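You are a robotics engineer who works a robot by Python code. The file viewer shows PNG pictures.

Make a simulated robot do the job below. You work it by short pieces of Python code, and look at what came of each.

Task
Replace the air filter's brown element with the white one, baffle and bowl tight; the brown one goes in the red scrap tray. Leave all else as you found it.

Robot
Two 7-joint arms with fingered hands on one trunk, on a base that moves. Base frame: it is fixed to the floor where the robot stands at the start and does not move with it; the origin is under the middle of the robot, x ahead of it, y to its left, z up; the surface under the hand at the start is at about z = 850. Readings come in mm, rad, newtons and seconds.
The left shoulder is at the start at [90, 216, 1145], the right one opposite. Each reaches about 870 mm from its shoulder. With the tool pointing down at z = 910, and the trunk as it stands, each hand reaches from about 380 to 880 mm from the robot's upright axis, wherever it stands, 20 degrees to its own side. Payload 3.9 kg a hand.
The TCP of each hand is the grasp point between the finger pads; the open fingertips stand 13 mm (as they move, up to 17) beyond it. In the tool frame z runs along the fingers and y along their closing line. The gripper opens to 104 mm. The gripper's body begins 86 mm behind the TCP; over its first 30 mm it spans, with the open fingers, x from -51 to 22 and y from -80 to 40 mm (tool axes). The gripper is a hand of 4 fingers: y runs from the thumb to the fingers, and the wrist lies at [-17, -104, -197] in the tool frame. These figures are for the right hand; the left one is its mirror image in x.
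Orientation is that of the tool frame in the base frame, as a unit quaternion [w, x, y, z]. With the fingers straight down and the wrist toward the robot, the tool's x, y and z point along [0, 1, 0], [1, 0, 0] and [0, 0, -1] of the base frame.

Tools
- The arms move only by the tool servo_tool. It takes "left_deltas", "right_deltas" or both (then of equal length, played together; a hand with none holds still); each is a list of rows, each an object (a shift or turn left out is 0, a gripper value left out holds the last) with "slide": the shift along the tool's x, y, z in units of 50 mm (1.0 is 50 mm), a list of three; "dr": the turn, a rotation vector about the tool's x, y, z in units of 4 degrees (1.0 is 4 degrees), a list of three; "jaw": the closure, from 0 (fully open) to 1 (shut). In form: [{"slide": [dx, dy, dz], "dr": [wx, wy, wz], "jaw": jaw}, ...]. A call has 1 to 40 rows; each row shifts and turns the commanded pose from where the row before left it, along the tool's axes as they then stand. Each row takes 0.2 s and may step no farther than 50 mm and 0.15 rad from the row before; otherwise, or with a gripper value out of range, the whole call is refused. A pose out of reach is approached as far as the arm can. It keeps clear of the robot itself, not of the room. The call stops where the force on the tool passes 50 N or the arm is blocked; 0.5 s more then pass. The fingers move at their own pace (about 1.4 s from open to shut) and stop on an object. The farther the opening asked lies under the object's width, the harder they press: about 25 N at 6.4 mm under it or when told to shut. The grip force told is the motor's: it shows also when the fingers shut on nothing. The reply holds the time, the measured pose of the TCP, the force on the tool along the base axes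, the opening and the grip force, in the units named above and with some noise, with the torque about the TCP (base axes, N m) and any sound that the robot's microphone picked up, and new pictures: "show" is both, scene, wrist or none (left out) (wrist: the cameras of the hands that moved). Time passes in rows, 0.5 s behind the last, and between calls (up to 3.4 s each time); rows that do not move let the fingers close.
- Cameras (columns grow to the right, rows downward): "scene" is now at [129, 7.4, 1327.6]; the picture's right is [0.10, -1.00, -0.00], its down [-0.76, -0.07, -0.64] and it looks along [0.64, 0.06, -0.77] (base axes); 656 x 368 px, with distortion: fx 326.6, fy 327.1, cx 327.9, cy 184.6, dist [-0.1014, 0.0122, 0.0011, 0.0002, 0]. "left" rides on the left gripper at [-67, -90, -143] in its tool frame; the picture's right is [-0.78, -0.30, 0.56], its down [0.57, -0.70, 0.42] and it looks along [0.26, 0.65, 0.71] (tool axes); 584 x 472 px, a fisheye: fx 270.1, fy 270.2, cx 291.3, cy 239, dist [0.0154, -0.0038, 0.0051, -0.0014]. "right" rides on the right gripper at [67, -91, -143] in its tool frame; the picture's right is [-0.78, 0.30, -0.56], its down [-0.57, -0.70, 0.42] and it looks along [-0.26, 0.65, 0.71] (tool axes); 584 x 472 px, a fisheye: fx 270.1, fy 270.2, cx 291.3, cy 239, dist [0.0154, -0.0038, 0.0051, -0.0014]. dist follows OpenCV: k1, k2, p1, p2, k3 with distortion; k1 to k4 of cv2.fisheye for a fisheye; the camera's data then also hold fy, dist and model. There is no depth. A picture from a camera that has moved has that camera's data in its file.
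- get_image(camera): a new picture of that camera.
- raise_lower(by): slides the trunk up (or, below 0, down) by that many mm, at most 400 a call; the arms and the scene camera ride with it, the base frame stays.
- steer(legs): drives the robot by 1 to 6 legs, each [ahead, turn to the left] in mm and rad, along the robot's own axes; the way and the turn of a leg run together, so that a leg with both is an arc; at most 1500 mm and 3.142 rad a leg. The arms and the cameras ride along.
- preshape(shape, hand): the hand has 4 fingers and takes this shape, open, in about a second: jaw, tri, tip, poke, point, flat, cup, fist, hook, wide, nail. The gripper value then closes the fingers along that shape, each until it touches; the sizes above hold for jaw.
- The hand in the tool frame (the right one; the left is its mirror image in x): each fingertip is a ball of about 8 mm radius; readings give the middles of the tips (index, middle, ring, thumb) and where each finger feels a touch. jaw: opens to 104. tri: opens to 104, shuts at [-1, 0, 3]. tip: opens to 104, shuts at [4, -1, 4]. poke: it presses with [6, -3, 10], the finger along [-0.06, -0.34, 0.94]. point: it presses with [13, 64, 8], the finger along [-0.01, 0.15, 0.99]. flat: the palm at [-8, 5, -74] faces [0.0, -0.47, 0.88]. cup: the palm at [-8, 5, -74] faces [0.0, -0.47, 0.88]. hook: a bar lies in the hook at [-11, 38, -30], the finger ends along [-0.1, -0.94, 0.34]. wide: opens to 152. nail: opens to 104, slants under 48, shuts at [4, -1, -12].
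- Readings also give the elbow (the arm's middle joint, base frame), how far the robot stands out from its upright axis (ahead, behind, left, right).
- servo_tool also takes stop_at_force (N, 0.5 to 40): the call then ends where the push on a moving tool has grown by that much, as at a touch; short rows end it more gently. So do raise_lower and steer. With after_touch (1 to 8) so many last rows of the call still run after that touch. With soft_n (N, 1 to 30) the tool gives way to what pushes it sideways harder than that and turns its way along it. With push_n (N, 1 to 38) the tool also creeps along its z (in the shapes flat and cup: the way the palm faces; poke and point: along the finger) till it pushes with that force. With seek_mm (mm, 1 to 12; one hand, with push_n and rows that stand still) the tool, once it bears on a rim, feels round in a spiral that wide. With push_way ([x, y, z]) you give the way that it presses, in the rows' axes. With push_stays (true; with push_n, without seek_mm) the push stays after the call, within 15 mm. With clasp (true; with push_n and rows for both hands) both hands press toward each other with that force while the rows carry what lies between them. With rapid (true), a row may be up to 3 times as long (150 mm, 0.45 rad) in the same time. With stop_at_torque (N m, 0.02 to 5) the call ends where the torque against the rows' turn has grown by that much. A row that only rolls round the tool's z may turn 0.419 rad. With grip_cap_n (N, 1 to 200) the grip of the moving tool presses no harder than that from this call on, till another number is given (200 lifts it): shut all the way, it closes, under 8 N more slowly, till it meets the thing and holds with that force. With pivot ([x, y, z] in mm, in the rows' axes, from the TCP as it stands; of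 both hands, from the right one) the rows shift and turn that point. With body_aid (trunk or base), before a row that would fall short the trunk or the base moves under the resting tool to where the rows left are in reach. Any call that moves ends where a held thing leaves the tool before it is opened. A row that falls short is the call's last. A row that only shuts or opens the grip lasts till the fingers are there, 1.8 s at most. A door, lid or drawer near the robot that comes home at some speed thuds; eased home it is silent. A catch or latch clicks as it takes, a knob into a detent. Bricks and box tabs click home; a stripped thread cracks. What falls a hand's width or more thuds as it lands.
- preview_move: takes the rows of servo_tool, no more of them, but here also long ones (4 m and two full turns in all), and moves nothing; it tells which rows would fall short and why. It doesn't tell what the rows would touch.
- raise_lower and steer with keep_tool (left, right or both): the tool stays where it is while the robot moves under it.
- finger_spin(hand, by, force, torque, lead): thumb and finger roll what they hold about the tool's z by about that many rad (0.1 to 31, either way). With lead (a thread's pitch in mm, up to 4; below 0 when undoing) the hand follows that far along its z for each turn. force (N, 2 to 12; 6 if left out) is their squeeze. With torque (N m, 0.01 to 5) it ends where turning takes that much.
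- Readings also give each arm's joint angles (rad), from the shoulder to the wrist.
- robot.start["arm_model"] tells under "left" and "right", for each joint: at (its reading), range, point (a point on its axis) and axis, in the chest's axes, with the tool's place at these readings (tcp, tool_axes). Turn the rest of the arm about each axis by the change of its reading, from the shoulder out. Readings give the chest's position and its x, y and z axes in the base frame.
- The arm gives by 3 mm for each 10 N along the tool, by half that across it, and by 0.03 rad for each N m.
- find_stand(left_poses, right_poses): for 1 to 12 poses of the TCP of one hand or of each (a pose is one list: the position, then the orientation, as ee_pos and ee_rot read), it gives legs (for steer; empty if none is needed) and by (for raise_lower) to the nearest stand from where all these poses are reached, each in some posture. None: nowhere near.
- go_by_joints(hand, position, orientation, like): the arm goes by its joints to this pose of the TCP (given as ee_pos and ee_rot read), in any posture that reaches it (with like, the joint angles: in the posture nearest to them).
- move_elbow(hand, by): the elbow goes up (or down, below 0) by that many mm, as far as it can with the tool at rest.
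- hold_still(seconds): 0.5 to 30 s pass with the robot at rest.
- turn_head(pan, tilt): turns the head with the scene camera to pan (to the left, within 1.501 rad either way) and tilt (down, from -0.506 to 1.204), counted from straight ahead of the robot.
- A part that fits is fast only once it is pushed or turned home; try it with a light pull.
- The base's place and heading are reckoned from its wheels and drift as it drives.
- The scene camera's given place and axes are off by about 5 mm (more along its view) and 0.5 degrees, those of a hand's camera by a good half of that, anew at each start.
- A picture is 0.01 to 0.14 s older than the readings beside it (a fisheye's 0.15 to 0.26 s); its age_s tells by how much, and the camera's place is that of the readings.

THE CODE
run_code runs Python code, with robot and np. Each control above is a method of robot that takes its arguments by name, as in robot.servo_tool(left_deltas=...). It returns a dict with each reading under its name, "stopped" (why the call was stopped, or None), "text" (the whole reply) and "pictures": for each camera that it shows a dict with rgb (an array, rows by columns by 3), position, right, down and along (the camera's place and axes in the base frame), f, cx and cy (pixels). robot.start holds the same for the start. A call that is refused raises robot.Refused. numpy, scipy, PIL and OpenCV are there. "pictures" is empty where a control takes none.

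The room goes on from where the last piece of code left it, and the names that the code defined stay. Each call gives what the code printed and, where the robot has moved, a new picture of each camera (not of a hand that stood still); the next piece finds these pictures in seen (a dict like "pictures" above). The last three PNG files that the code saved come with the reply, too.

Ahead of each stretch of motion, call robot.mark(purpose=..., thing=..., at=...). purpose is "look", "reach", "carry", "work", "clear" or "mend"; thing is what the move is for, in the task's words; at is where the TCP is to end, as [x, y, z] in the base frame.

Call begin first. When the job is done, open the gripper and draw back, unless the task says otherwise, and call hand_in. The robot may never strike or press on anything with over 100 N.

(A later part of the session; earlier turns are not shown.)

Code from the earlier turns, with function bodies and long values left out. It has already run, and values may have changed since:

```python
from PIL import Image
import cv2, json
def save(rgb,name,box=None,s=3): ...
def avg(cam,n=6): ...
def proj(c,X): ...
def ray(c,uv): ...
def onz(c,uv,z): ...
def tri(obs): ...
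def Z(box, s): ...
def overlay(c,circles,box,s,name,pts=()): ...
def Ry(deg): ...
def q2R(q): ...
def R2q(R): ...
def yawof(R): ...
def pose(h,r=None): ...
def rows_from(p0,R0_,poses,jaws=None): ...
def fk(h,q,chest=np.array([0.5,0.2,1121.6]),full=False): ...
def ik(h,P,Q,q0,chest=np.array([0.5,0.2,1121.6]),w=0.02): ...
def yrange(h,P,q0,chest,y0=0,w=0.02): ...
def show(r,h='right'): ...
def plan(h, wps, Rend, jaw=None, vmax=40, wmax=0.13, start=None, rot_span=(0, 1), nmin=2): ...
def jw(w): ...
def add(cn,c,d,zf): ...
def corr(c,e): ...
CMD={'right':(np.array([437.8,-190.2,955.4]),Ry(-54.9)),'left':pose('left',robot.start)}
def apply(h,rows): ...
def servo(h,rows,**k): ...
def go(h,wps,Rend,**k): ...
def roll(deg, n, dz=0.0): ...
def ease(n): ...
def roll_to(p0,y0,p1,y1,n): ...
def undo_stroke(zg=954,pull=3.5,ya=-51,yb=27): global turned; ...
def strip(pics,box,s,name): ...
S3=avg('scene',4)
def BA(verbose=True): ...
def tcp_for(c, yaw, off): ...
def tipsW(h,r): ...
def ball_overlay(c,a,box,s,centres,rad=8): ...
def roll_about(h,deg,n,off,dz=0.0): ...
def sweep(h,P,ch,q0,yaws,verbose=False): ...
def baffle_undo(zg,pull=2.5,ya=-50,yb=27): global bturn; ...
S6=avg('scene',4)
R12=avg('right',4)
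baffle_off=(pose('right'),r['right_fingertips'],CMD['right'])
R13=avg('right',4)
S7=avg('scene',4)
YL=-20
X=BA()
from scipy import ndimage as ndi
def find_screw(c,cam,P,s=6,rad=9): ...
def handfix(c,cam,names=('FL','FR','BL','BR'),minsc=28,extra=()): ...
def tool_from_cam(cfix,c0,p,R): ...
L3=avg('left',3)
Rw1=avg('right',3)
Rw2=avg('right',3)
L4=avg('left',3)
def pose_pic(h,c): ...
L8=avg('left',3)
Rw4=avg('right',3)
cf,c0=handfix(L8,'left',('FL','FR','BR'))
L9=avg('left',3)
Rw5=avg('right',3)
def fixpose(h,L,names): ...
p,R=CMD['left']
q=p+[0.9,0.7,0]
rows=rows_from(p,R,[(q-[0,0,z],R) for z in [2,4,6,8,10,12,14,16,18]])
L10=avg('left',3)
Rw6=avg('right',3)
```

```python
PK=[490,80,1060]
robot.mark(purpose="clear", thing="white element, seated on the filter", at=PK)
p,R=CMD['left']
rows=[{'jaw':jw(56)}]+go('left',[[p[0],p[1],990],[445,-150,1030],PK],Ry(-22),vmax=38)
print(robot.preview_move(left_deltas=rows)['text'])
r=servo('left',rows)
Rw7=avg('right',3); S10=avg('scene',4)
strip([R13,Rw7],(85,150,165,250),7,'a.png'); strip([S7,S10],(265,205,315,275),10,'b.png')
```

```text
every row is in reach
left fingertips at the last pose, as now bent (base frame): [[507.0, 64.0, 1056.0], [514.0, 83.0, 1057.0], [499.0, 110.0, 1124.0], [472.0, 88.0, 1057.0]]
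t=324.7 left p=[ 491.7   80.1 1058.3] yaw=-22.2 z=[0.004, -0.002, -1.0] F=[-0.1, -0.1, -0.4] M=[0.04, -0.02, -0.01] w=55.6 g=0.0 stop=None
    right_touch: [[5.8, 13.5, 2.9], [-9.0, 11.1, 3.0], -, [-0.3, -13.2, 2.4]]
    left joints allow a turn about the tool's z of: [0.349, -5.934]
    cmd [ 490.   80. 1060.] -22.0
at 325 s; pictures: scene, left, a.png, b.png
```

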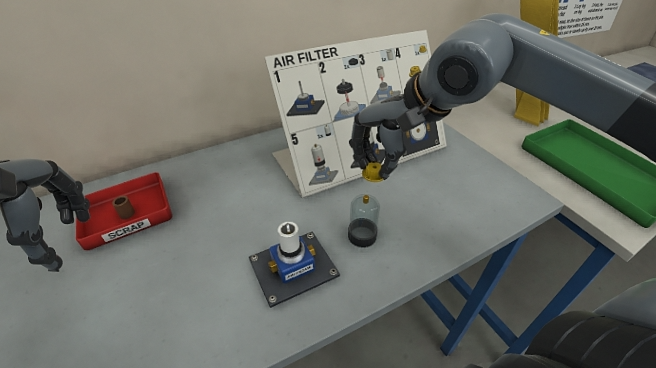

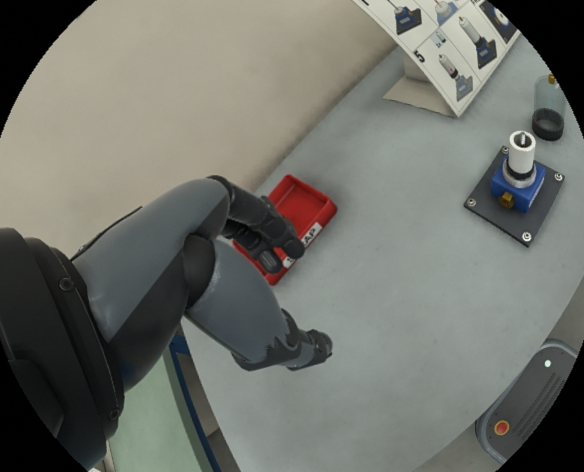

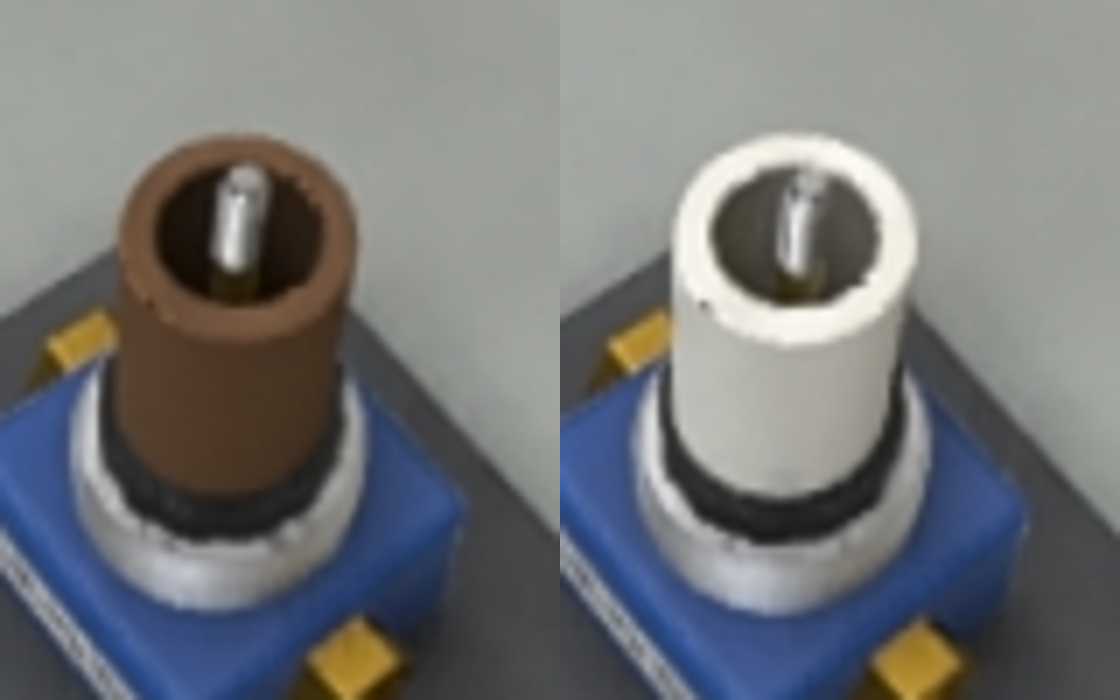

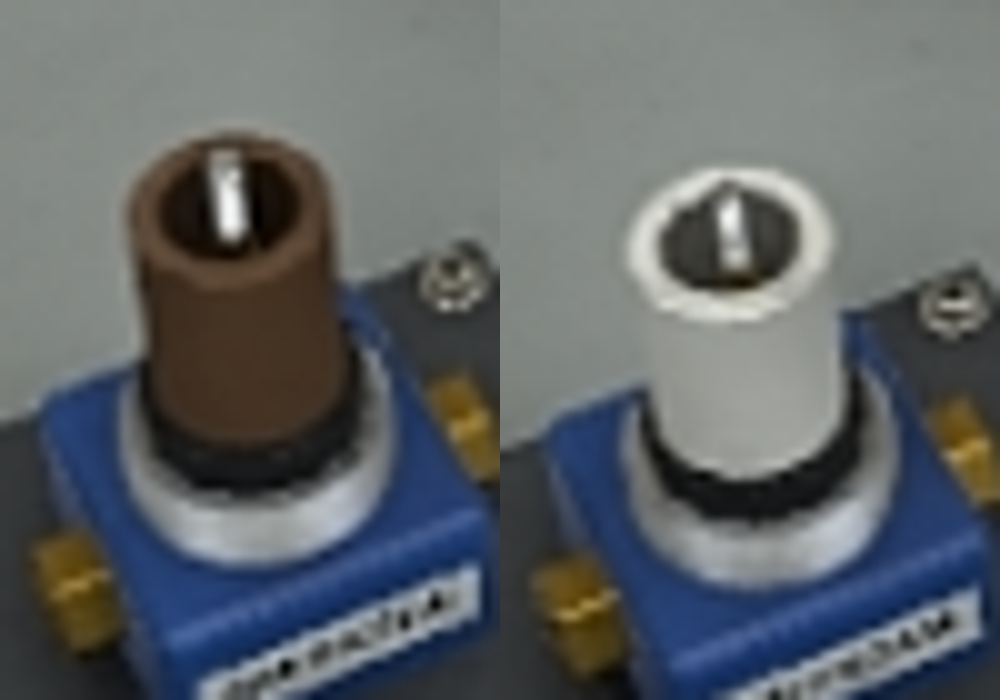

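```python
ref=fixpose('right',R12,('FL','FR','BL','BR')); print('ref',ref,pose_pic('right',R12)[0],baffle_off[0][0])
robot.mark(purpose="carry", thing="baffle: on to the stem", at=[438,-189.5,976])
rows=go('right',[[435,-230,1008],[438.2,-189.3,990]],Ry(26.5),vmax=32)+[{},{},{}]
r=servo('right',rows)
R14=avg('right',4)
now=fixpose('right',R14,('FL','FR','BL','BR')); print('now',now,pose_pic('right',R14)[0],now-ref)
strip([R12,R14],(145,240,325,410),4,'a.png')
S11=avg('scene',3); Lp=avg('left',3)
strip([S6,S11],(265,195,315,275),10,'b.png'); save(Lp['rgb'],'c.png',(490,90,560,200),9)
```

```text
FL (70, array([158.64, 289.26]))
   FR (66, array([212.76, 391.93]))
   BL (47, array([232.37, 261.01]))
   BR (38, array([279.37, 347.69]))
   cam shift [-0.53  0.2   0.72] rot [ 0.23 -0.63  1.35] mrad; res [ 0.1   0.49 -0.16  0.05  0.04 -0.54  0.   -0.08]
ref [ 439.49 -189.02  979.33] [ 439.91 -189.4   978.54] [ 439.  -190.9  979.4]
t=326.7 right p=[ 435.6 -192.6  992.7] yaw=26.8 z=[0.005, -0.003, -1.0] F=[-0.8, -0.2, -0.7] M=[-0.02, 0.02, 0.02] w=20.0 g=10.4 stop=None
    left_mean force: [-0.4, -0.49, -0.04]
    right_mean force: [0.01, 0.21, 0.32]
    right_touch: [[6.1, 14.6, 3.8], [-8.2, 11.5, 2.9], -, [-0.4, -12.6, 2.8]]
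    right joints allow a turn about the tool's z of: [1.745, 0.0]
    cmd [ 438.2 -189.3  990. ] 26.5
   FL (70, array([158.55, 289.34]))
   FR (64, array([210.63, 387.31]))
   BL (37, array([228.82, 261.49]))
   BR (41, array([274.46, 344.93]))
   cam shift [ 0.02 -0.75 -0.79] rot [-0.47 -0.44  1.54] mrad; res [ 0.    0.53 -0.09 -0.08  0.06 -0.3   0.01 -0.19]
now [ 435.34 -191.11  992.11] [ 435.22 -190.47  992.84] [-4.15 -2.09 12.78]
at 327 s; pictures: scene, right, a.png, b.png, c.png
```

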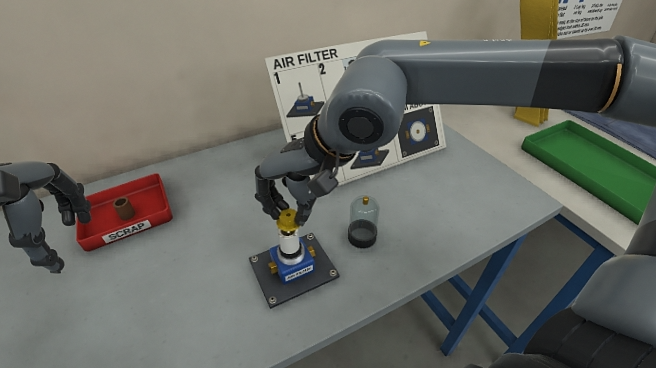

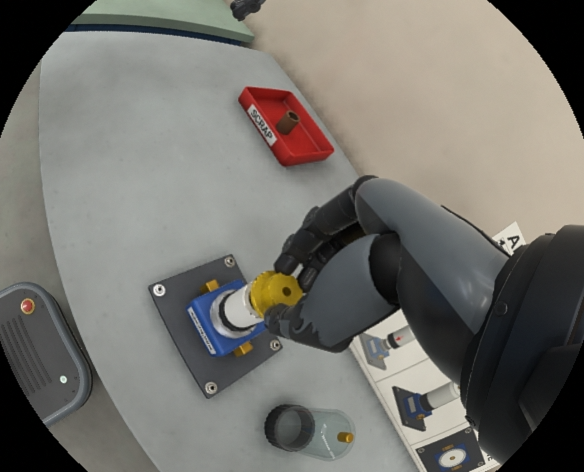

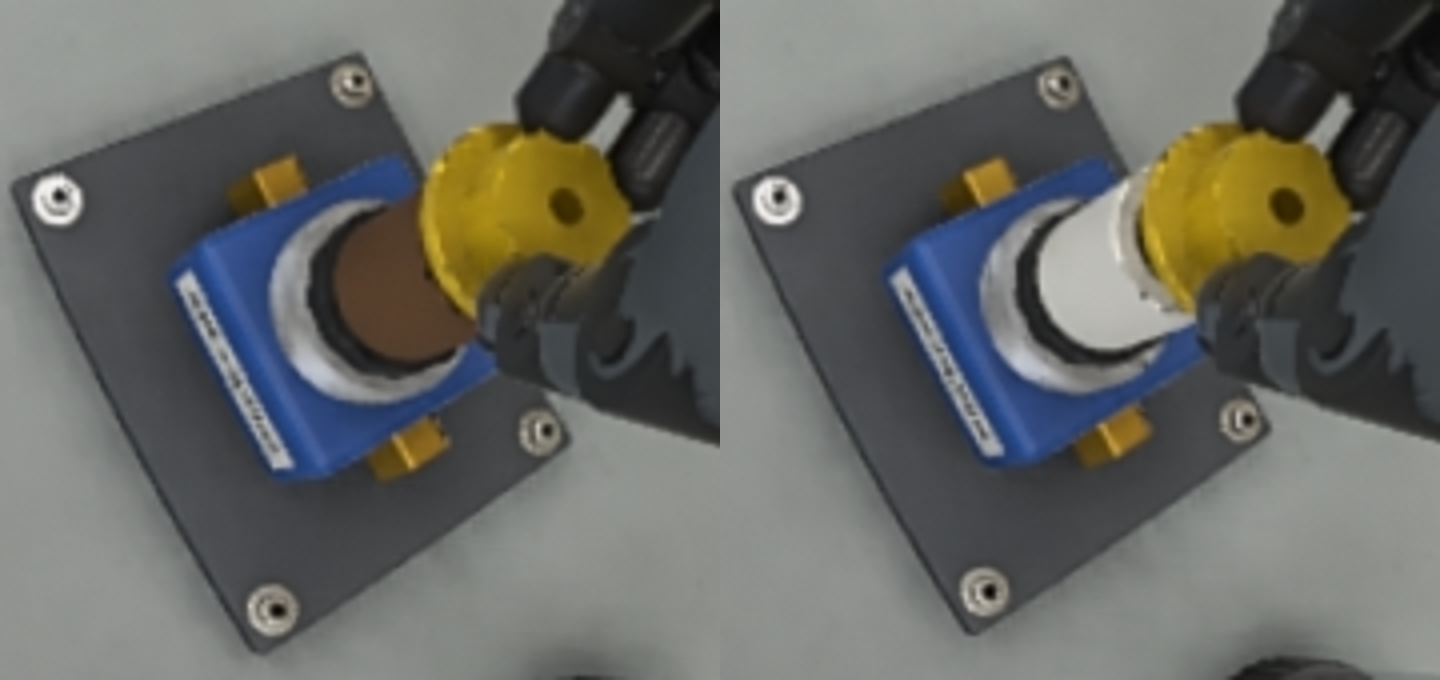

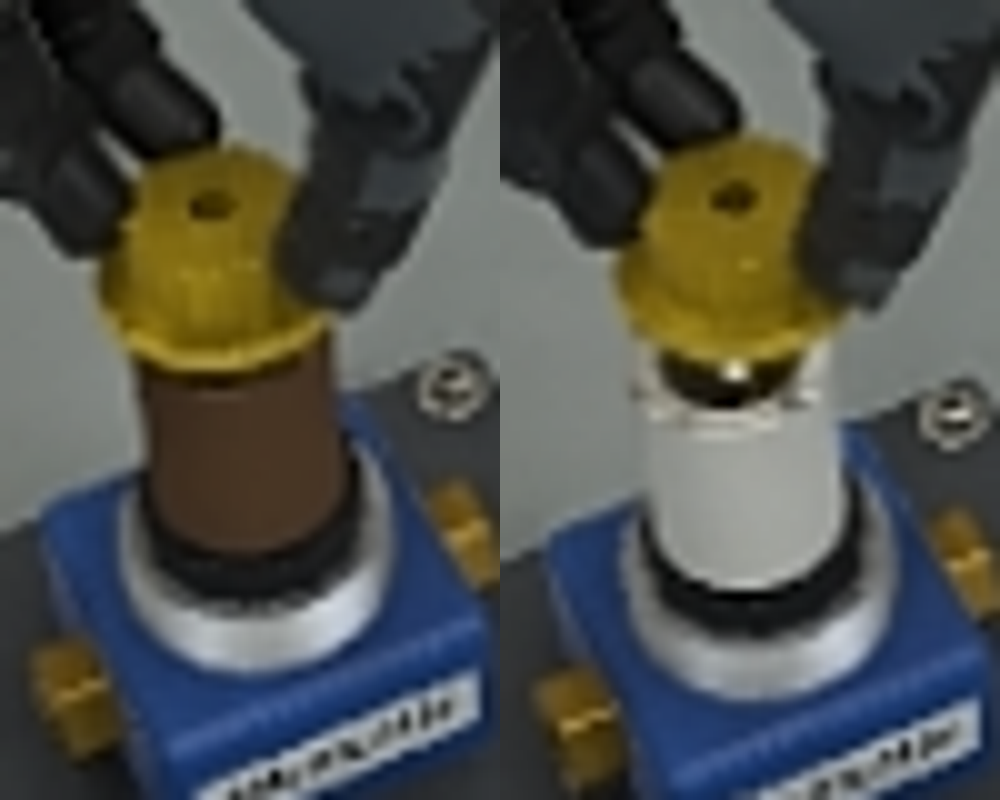

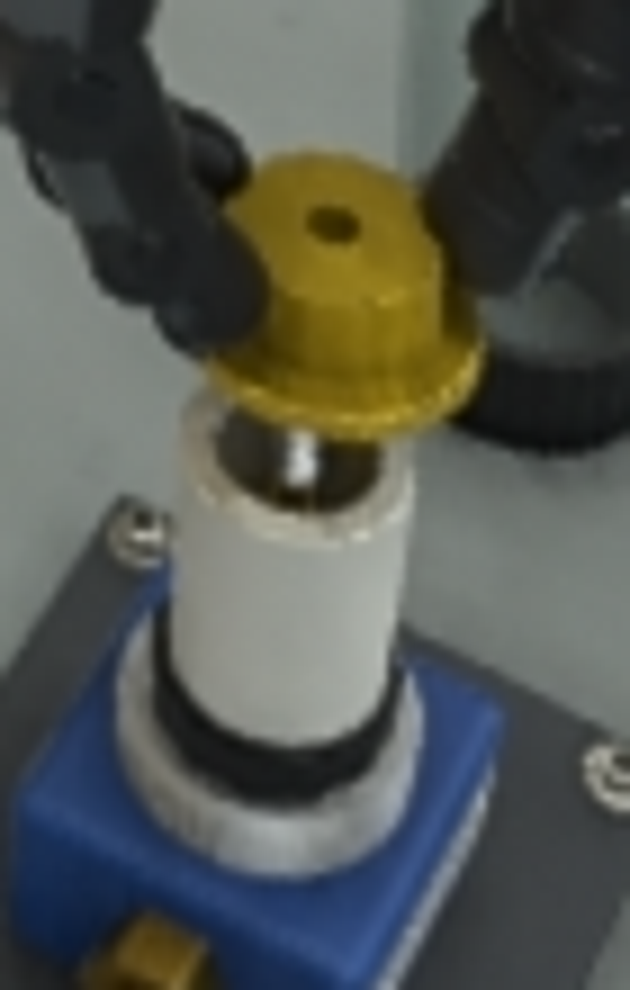

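```python
CMD['right']=(now.copy(),CMD['right'][1])
r=servo('right',go('right',[[439.2,-189.2,987.5]],Ry(26.5),nmin=3)+[{},{},{}])
R15=avg('right',4)
now=fixpose('right',R15,('FL','FR','BL','BR')); print('now',now,pose_pic('right',R15)[0],now-ref)
S12=avg('scene',3); Lp=avg('left',3)
strip([S6,S12],(265,195,315,275),10,'b.png'); save(Lp['rgb'],'c.png',(490,90,560,200),9)
```

```text
t=328.0 right p=[ 437.7 -188.8  988.8] yaw=26.8 z=[0.005, -0.003, -1.0] F=[0.9, 0.6, -0.8] M=[0.03, -0.02, 0.0] w=20.0 g=10.3 stop=None
    left_mean force: [0.07, 0.28, -0.11]
    right_mean force: [-0.1, 0.27, -0.31]
    right_touch: [[6.0, 14.0, 4.3], [-7.9, 12.8, 3.3], -, [0.2, -12.6, 3.4]]
    right joints allow a turn about the tool's z of: [1.571, 0.0]
    cmd [ 439.2 -189.2  987.5] 26.5
   FL (70, array([157.37, 292.55]))
   FR (67, array([211.14, 392.17]))
   BL (45, array([229.27, 263.72]))
   BR (41, array([275.91, 348.18]))
   cam shift [-0.05 -0.59 -0.2 ] rot [ 0.13 -0.42 -0.12] mrad; res [ 0.18  0.34 -0.16 -0.05  0.07 -0.43 -0.08  0.13]
now [ 438.98 -187.88  987.29] [ 438.97 -187.29  987.44] [-0.51  1.14  7.96]
at 328 s; pictures: scene, right, b.png, c.png
```

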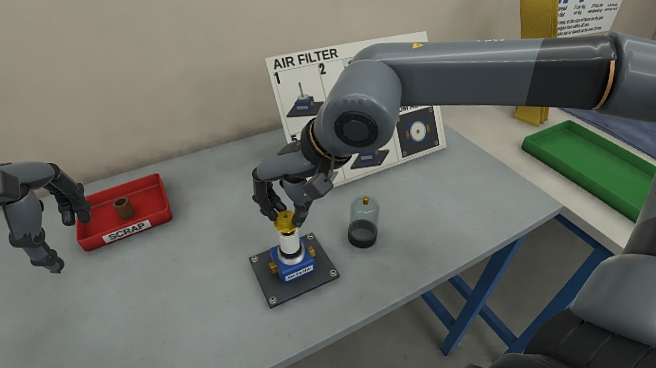

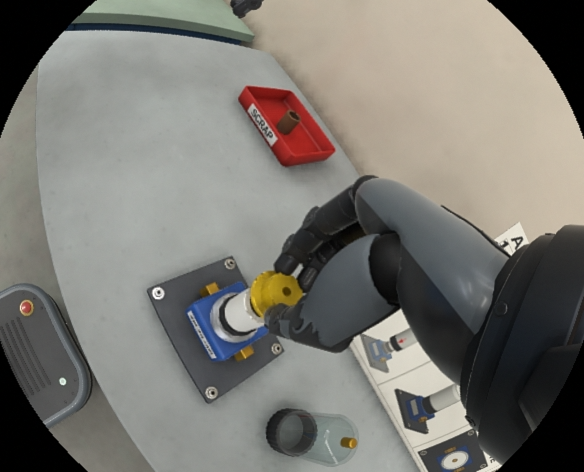

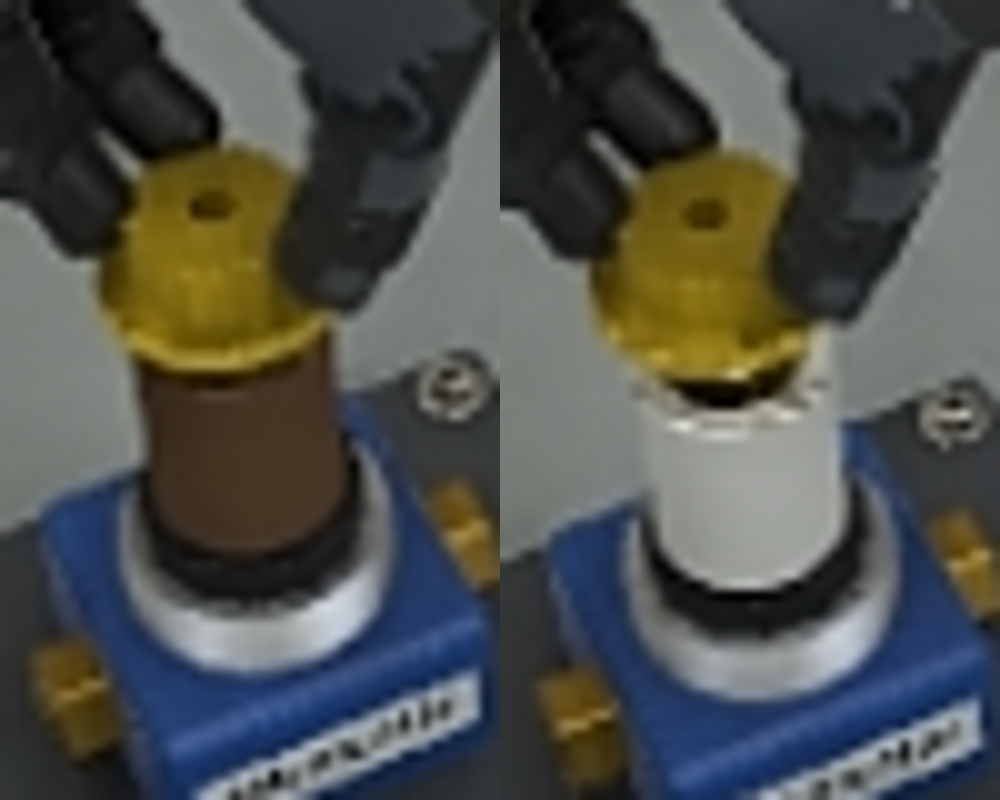

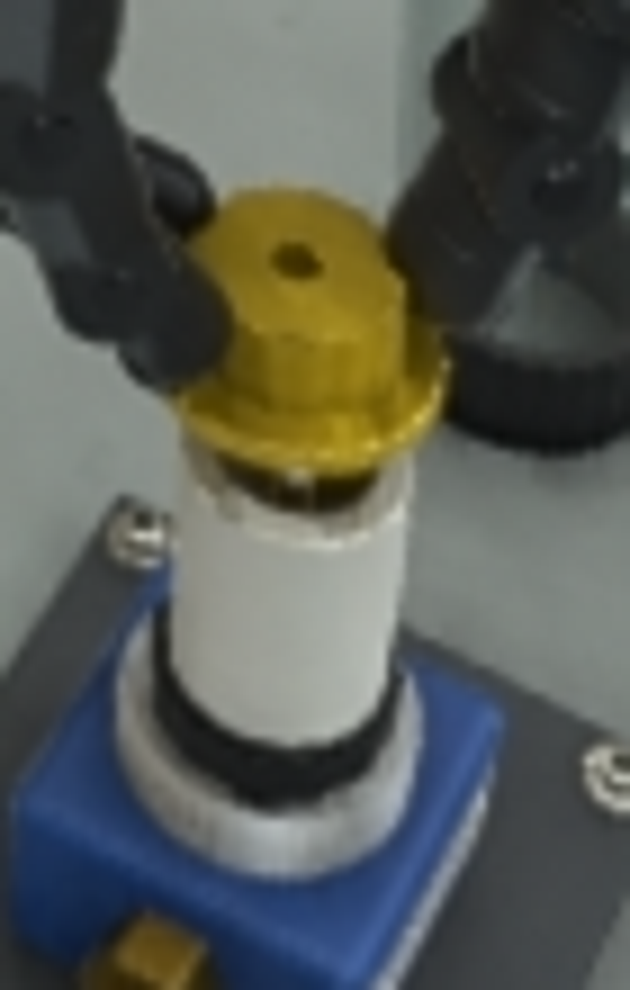

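```python
cR,_=handfix(R15,'right'); cS,_=handfix(S12,'scene'); cL,_=handfix(Lp,'left',('FL','FR','BL','BR'))
def circ_pts(P,n,d,r_,N=60):
    n=n/np.linalg.norm(n); u=np.cross(n,[0,1,0.]); u/=np.linalg.norm(u); v=np.cross(n,u); t=np.linspace(0,2*np.pi,N,endpoint=False)
    return P+d*n+r_*(np.outer(np.cos(t),u)+np.outer(np.sin(t),v))
def ov3(c,pts,box,s):
    a=np.array(Image.fromarray(c['rgb']).crop(box).resize(((box[2]-box[0])*s,(box[3]-box[1])*s),Image.BICUBIC))
    for q in ((proj(c,pts)-np.array(box[:2])+0.5)*s-0.5): cv2.circle(a,(int(round(q[0])),int(round(q[1]))),1,(255,0,0),-1)
    return a
H,res=tri([(cR,Z((145,240),4)(567,206)),(cS,Z((265,195),10)(205,213)),(cL,Z((490,90),9)(297,258))]); print(H,res)
n=np.array([0,0,1.])
mk=lambda H,n: np.vstack([circ_pts(H,n,0,14),circ_pts(H,n,0,3,16),circ_pts(H,n,-12.5,19.7),circ_pts(H,n,-15.5,19.7)])
Image.fromarray(ov3(cR,mk(H,n),(240,255,320,335),11)).save('a.png')
Image.fromarray(ov3(cS,mk(H,n),(265,200,310,245),18)).save('b.png')
Image.fromarray(ov3(cL,mk(H,n),(500,103,550,153),17)).save('c.png')
```

```text
FL (70, array([157.37, 292.55]))
   FR (67, array([211.14, 392.17]))
   BL (45, array([229.27, 263.72]))
   BR (41, array([275.91, 348.18]))
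   cam shift [-0.05 -0.59 -0.2 ] rot [ 0.13 -0.42 -0.12] mrad; res [ 0.18  0.34 -0.16 -0.05  0.07 -0.43 -0.08  0.13]
   FL (37, array([272.17, 299.89]))
   FR (33, array([332.73, 272.35]))
   BL (40, array([254.41, 259.32]))
   BR (36, array([309.76, 237.34]))
   cam shift [-0.89  0.22  1.38] rot [-0.09 -1.18 -0.83] mrad; res [ 0.16  0.21 -0.01  0.55 -0.33 -0.34  0.19 -0.52]
   FL (69, array([526.41, 235.53]))
   FR (60, array([558.19, 175.94]))
   BL (32, array([471.29, 201.71]))
   BR (27, array([504.6 , 150.05]))
   cam shift [-0.65 -0.28  0.34] rot [-0.28 -0.09 -0.67] mrad; res [ 0.03  0.29 -0.1  -0.01  0.09 -0.31]
[ 438.5 -187.   985.9] [array([ 0.4, -0.3]), array([0.1, 0.2]), array([ 0. , -0.1])]
at 328 s; pictures: a.png, b.png, c.png
```

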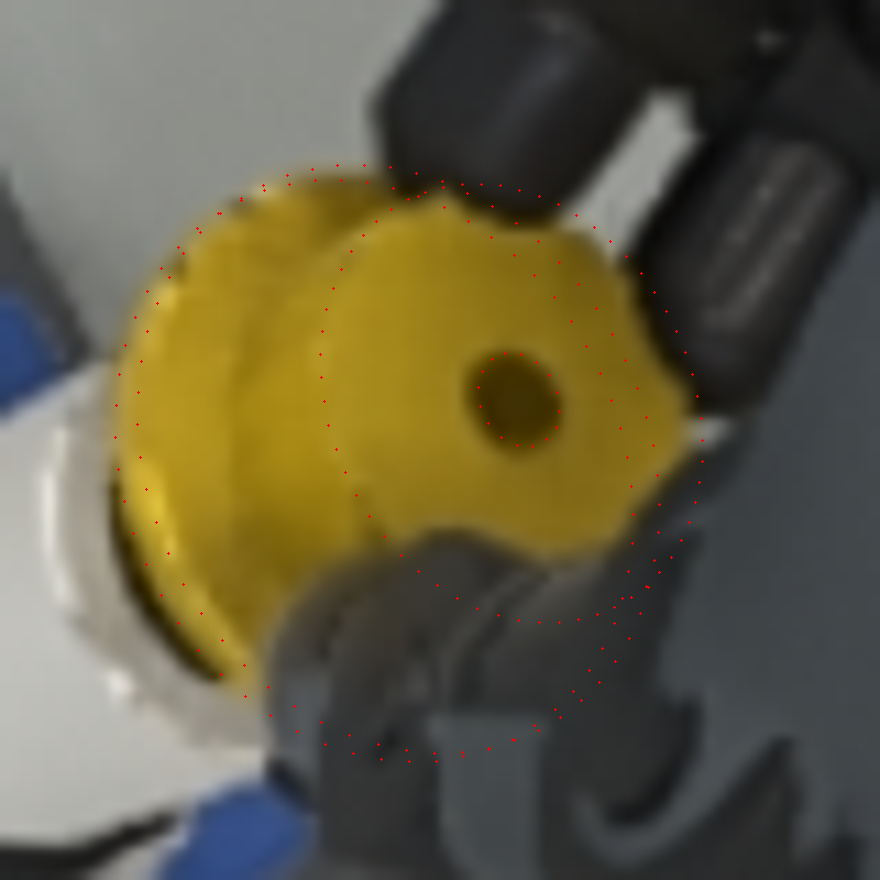

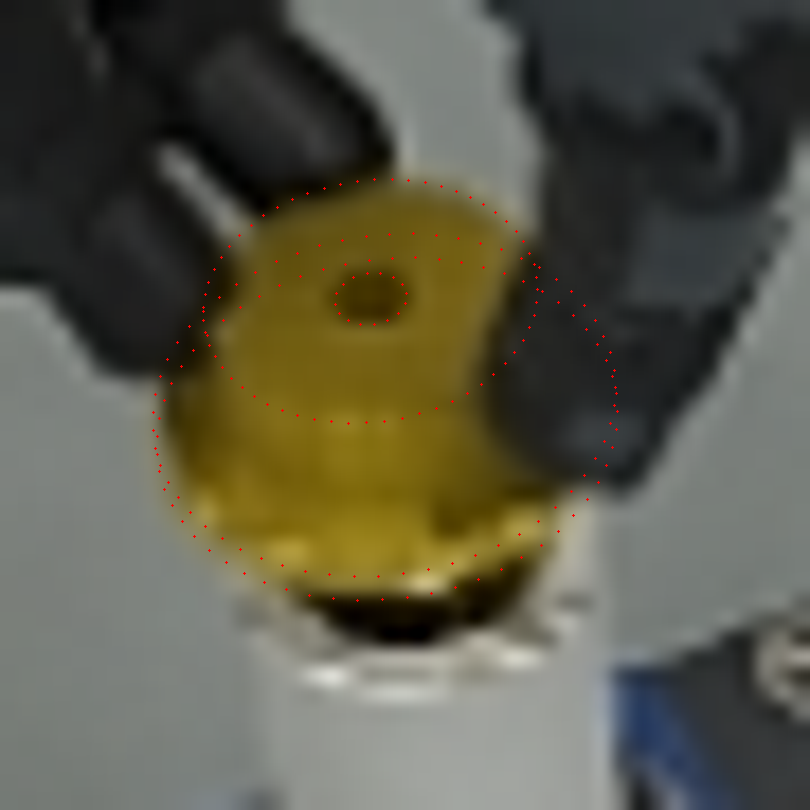

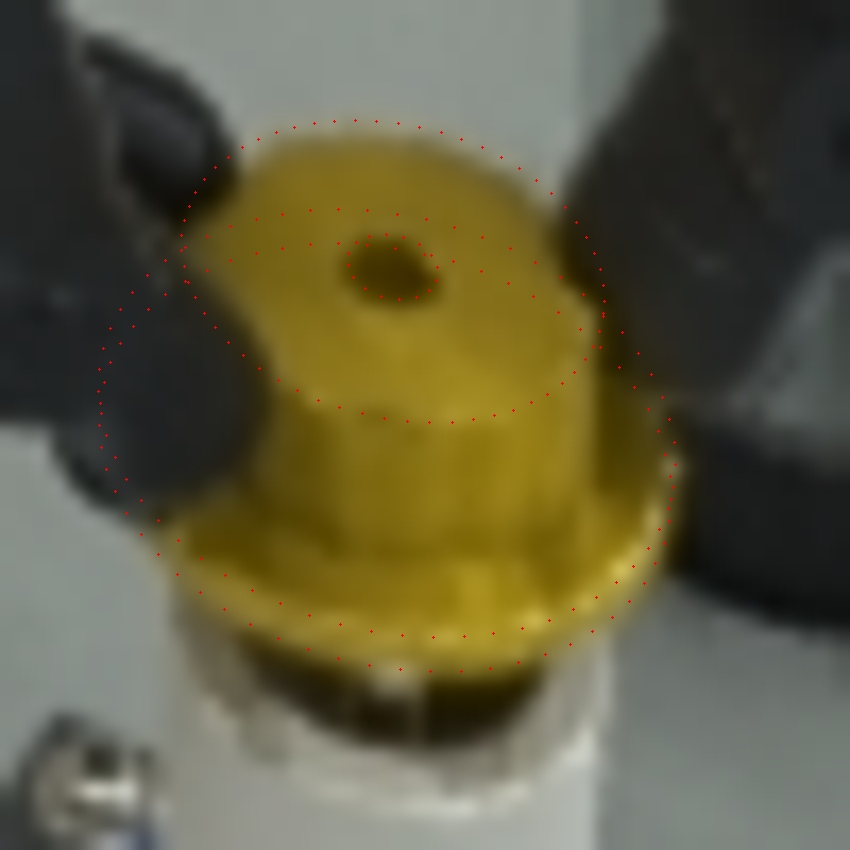

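```python
p,R=CMD['right']; q=p+[-0.2,-1.0,0]
rows=rows_from(p,R,[(q-[0,0,z],R) for z in np.arange(1,17,1.5)])
r=servo('right',rows,stop_at_force=2.5)
R16=avg('right',4); S13=avg('scene',3); Lp2=avg('left',3)
now=fixpose('right',R16,('FL','FR','BL','BR')); print('now',now,now-ref)
strip([R12,R16],(215,250,325,350),6,'a.png'); strip([Lp,Lp2],(495,100,555,190),9,'b.png')
```

```text
t=330.4 right p=[ 437.5 -190.4  977.4] yaw=26.8 z=[0.005, -0.003, -1.0] F=[-1.5, 1.1, 0.6] M=[0.01, -0.05, -0.01] w=20.5 g=11.3 stop=stopped in row 9 (right hand): the force on the tool changed by as much as was asked; the commanded pose now lies on the row's line, as far along as the tool got
    right_touch: [[6.2, 14.1, 4.2], [-8.7, 11.0, 3.2], -, [-0.3, -13.1, 2.9]]
    right joints allow a turn about the tool's z of: [1.571, 0.0]
    stopped in row 9 (right hand): the force on the tool changed by as much as was asked; the commanded pose now lies on the row's line, as far along as the tool got
    cmd [ 437.5 -190.4  977.4] 26.8
   FL (70, array([159.05, 288.66]))
   FR (66, array([214.54, 391.97]))
   BL (41, array([233.07, 259.35]))
   BR (39, array([280.77, 346.52]))
   cam shift [-0.29 -0.28 -1.09] rot [-0.08 -0.09  0.66] mrad; res [ 0.11  0.35 -0.13 -0.1  -0.03 -0.25  0.03 -0.01]
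now [ 438.41 -188.83  976.32] [-1.08  0.19 -3.01]
at 330 s; pictures: scene, right, a.png, b.png
```

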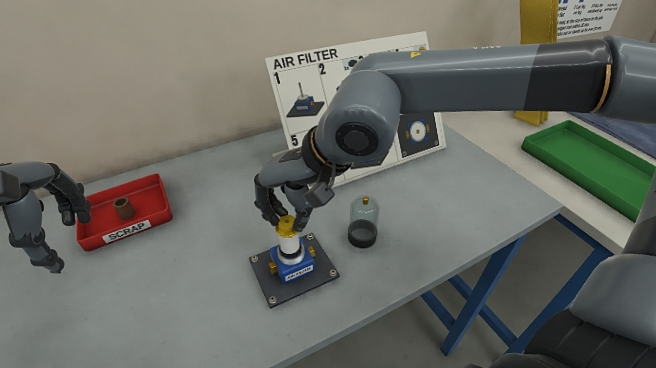

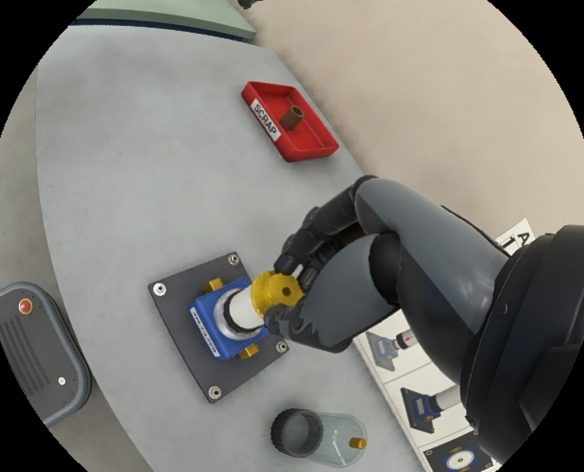

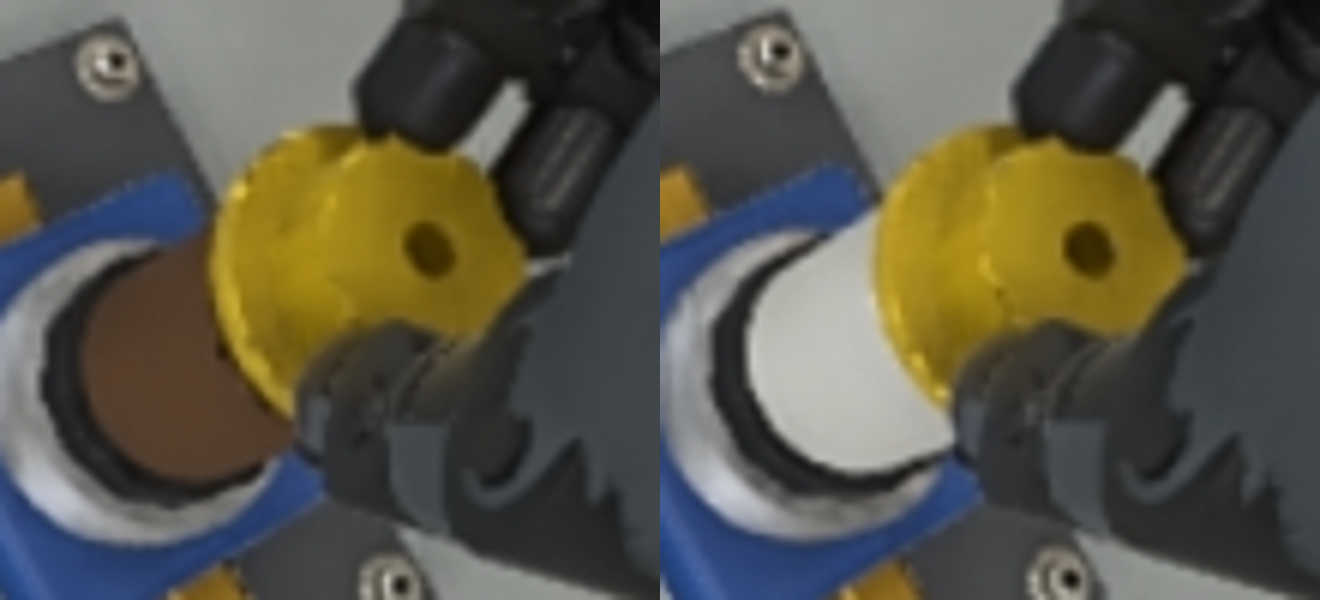

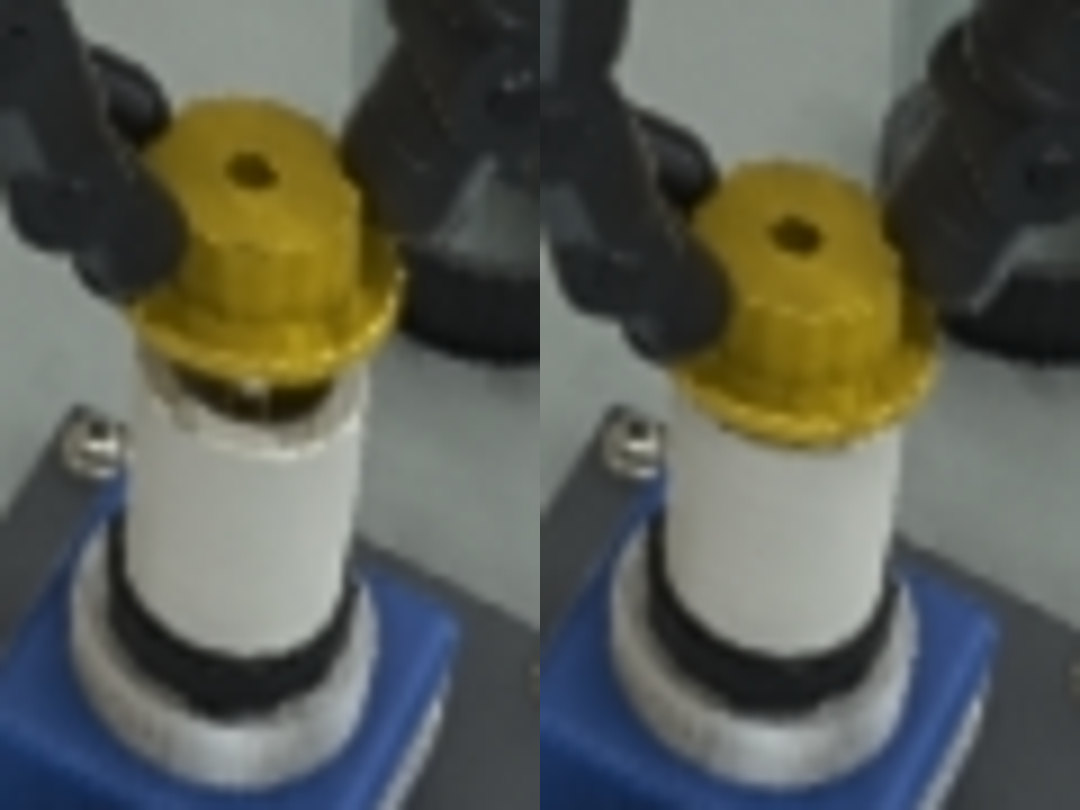

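```python
def hole_z(c,cam,zguess,names=('FL','FR')):
    import io,contextlib
    with contextlib.redirect_stdout(io.StringIO()): cf,_=handfix(c,cam,names)
    P=np.array([X['hole'][0],X['hole'][1],zguess]); uv=proj(cf,P)[0]; s=8
    x0,y0=int(round(uv[0]))-7,int(round(uv[1]))-7
    g=cv2.resize(c['rgb'][y0:y0+15,x0:x0+15,0].astype(np.float32),None,fx=s,fy=s,interpolation=cv2.INTER_CUBIC)
    d=ndi.gaussian_filter(g,3.0*s)-ndi.gaussian_filter(g,1.2*s); m=3*s; d[:m]=d[-m:]=-99; d[:,:m]=d[:,-m:]=-99
    j,i=np.unravel_index(d.argmax(),d.shape); q=np.array([x0+(i+.5)/s-.5,y0+(j+.5)/s-.5])
    zs=np.arange(zguess-8,zguess+8,0.02); e=np.linalg.norm(proj(cf,np.stack([0*zs+P[0],0*zs+P[1],zs],1))-q,axis=1)
    return round(zs[e.argmin()],2),round(e.min(),2)
print('seated before',hole_z(S3,'scene',970,('FL','FR','BL','BR')),'now',hole_z(S13,'scene',974,('FL','FR','BL','BR')),hole_z(Lp2,'left',974))
robot.mark(purpose="work", thing="baffle: screw on and tighten", at=[438,-189.5,972])
AXc=np.array([438.0,-189.8]); CMD['right']=(np.array([437.6,-190.2,976.8]),Ry(26.5))
rows=[{'slide':[0,0,1.3/50]}]+roll_to([437.6,-190.2,975.5],26.5,[*AXc,975.0],-50,12)+[{},{},{}]
r=servo('right',rows,stop_at_torque=0.12); bon=76.5
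Lq=avg('left',3); print(hole_z(Lq,'left',974)); save(Lq['rgb'],'a.png',(480,80,570,200),8)
```

```text
seated before (np.float64(971.68), np.float64(0.36)) now (np.float64(974.96), np.float64(0.0)) (np.float64(974.22), np.float64(0.16))
t=333.8 right p=[ 437.4 -188.6  976.3] yaw=-49.4 z=[0.007, -0.006, -1.0] F=[-3.0, 3.4, 0.4] M=[-0.01, 0.04, 0.03] w=19.5 g=14.7 stop=None
    left_mean force: [0.02, 0.17, -0.12]
    right_mean force: [-2.89, 2.21, 0.9]
    right_touch: [[6.5, 13.1, 3.6], [-7.3, 11.0, 2.9], -, [-1.5, -12.9, 2.8]]
    right joints allow a turn about the tool's z of: [0.349, -1.396]
    cmd [ 438.  -189.8  975. ] -50.0
(np.float64(973.44), np.float64(0.32))
at 334 s; pictures: scene, right, a.png
```

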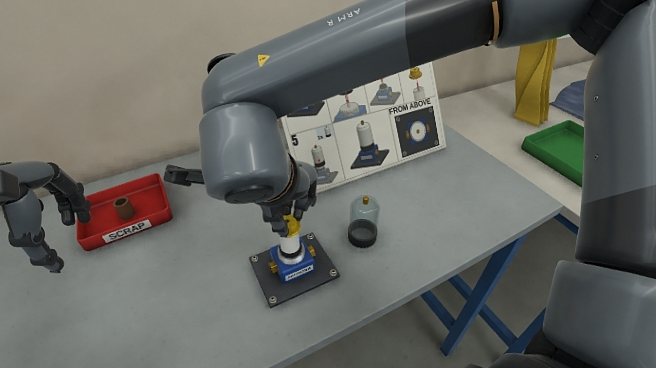

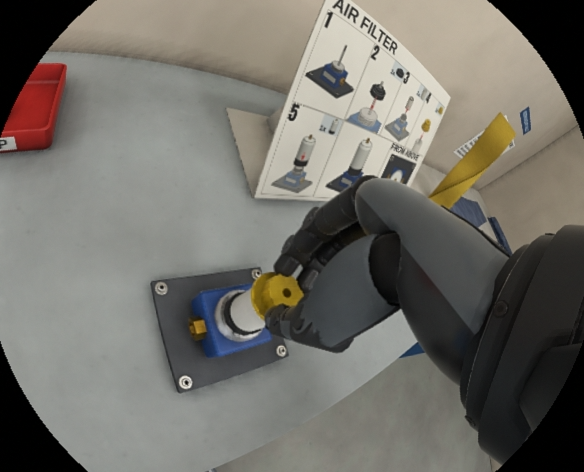

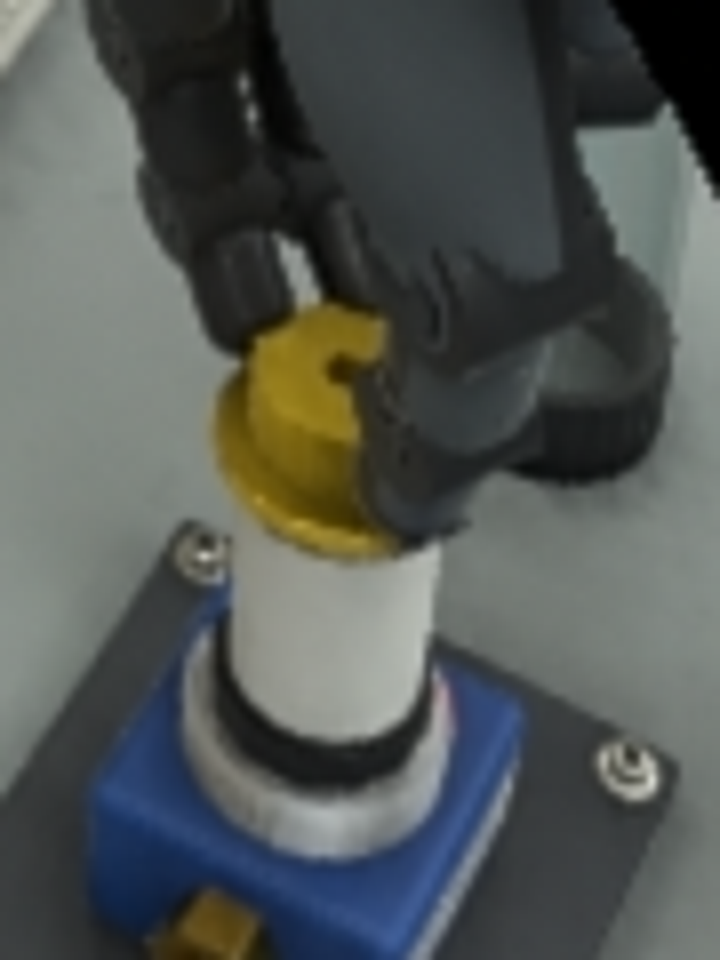

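```python
AXc=np.array([437.4,-189.3])
def baffle_on(zg,push=1.0,ya=26.5,yb=-50,tq=0.1,n=6):
    global bon
    p,R=CMD['right']
    rows=[{'jaw':jw(36)}]+roll_to(p,yawof(R),[*AXc,zg],ya,5)
    rows+=[{'jaw':1.0}]+roll_to([*AXc,zg],ya,[*AXc,zg-push],yb,n)+[{},{}]
    r=servo('right',rows,stop_at_torque=tq); bon+=ya-yawof(pose('right')[1]); print('on',round(bon)); return r
for i in range(5):
    r=baffle_on(974.2-(bon-76)/360)
    if r['stopped'] or r['right_moment'][2]>0.1: break
Lq2=avg('left',3); S14=avg('scene',3); print(hole_z(S14,'scene',973,('FL','FR','BL','BR')))
strip([Lq,Lq2],(495,100,555,190),9,'a.png')
```

```text
t=339.0 right p=[ 436.7 -189.2  975.1] yaw=-49.8 z=[0.003, -0.009, -1.0] F=[-5.8, 2.4, -0.4] M=[0.0, 0.03, 0.04] w=20.8 g=15.3 stop=None
    left_mean force: [-0.33, 0.32, 0.22]
    right_mean force: [-4.4, 1.65, 0.08]
    right_touch: [[6.4, 13.9, 4.1], [-6.9, 10.4, 3.1], -, [1.0, -13.0, 2.6]]
    right joints allow a turn about the tool's z of: [0.349, -1.396]
    cmd [ 437.4 -189.3  973.2] -50.0
on 153
t=344.9 right p=[ 437.8 -187.7  974.6] yaw=-49.8 z=[-0.001, -0.004, -1.0] F=[-2.8, 0.0, -0.6] M=[-0.05, -0.01, 0.04] w=20.5 g=14.7 stop=None
    left_mean force: [0.04, 0.0, -0.4]
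    right_mean force: [-1.86, 0.52, 0.37]
    right_touch: [[6.2, 13.7, 5.7], [-9.0, 11.5, 3.5], -, [0.0, -13.5, 3.6]]
    right joints allow a turn about the tool's z of: [0.349, -1.396]
    cmd [ 437.4  -189.3   972.99] -50.0
on 229
t=350.4 right p=[ 438.5 -190.2  974.1] yaw=-49.8 z=[0.001, -0.004, -1.0] F=[-2.2, -2.2, 1.2] M=[-0.06, 0.0, 0.01] w=20.4 g=14.6 stop=None
    left_mean force: [0.14, -0.3, -0.02]
    right_mean force: [-2.18, -0.93, 0.04]
    right_touch: [[7.6, 11.3, 5.5], [-6.5, 16.6, 11.8], -, [0.3, -13.6, 2.9]]
    right joints allow a turn about the tool's z of: [0.349, -1.396]
    cmd [ 437.4  -189.3   972.77] -50.0
on 305
t=355.7 right p=[ 437.7 -190.2  973.9] yaw=-49.8 z=[0.001, -0.004, -1.0] F=[-1.2, 0.0, 3.1] M=[-0.03, -0.04, 0.06] w=19.7 g=14.7 stop=None
    left_mean force: [-0.02, -0.18, 0.03]
    right_mean force: [-1.54, 0.13, 2.69]
    right_touch: [[5.8, 14.3, 7.2], [-9.1, 10.2, 3.0], -, [-1.2, -14.3, 2.0]]
    right joints allow a turn about the tool's z of: [0.349, -1.396]
    cmd [ 437.4  -189.3   972.56] -50.0
on 382
t=360.9 right p=[ 437.3 -190.   973.5] yaw=-49.8 z=[0.003, -0.009, -1.0] F=[-2.8, 1.7, 0.8] M=[-0.02, -0.01, 0.05] w=21.5 g=15.0 stop=None
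    left_mean force: [-0.19, 0.34, -0.08]
    right_mean force: [-1.75, 1.97, 0.28]
    right_touch: [[6.4, 13.5, 6.0], [-7.4, 9.9, 2.9], -, [0.1, -14.1, 1.6]]
    right joints allow a turn about the tool's z of: [0.349, -1.396]
    cmd [ 437.4  -189.3   972.35] -50.0
on 458
(np.float64(972.96), np.float64(0.53))
at 361 s; pictures: scene, a.png
```

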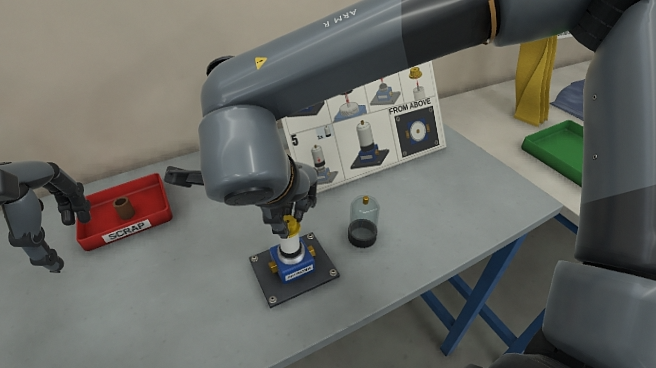

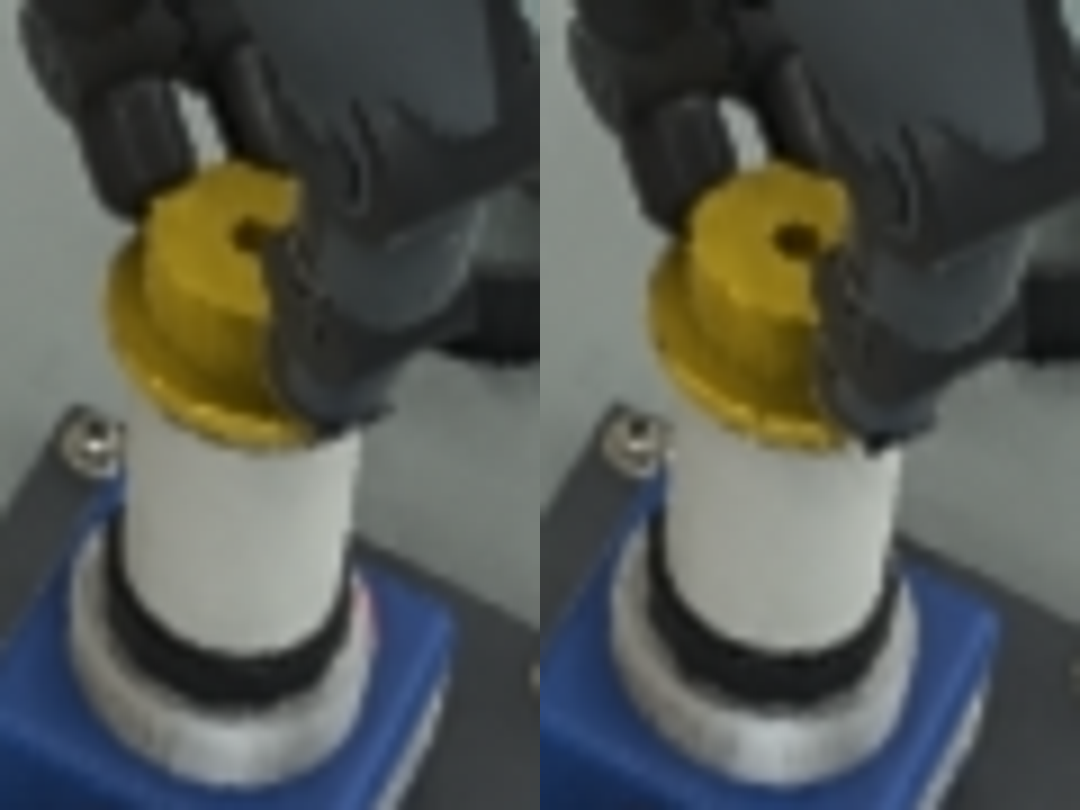

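```python
r=baffle_on(973.4,push=-2.5)
Lq3=avg('left',4); print(hole_z(Lq2,'left',973),hole_z(Lq3,'left',973))
strip([Lp2,Lq,Lq3],(495,100,555,190),8,'a.png')
```

```text
t=365.7 right p=[ 438.4 -188.4  974.8] yaw=-49.7 z=[-0.001, -0.003, -1.0] F=[-1.8, 1.6, -3.3] M=[0.03, -0.02, 0.02] w=18.3 g=15.7 stop=None
    left_mean force: [-0.6, -0.07, 0.22]
    right_mean force: [-2.01, 0.43, -3.74]
    right_touch: [[5.4, 13.2, 3.8], [-9.0, 11.7, 2.8], -, [-0.2, -13.0, 3.1]]
    right joints allow a turn about the tool's z of: [0.349, -1.396]
    cmd [ 437.4 -189.3  975.9] -50.0
on 534
(np.float64(972.58), np.float64(0.18)) (np.float64(972.34), np.float64(0.22))
at 366 s; pictures: scene, a.png
```

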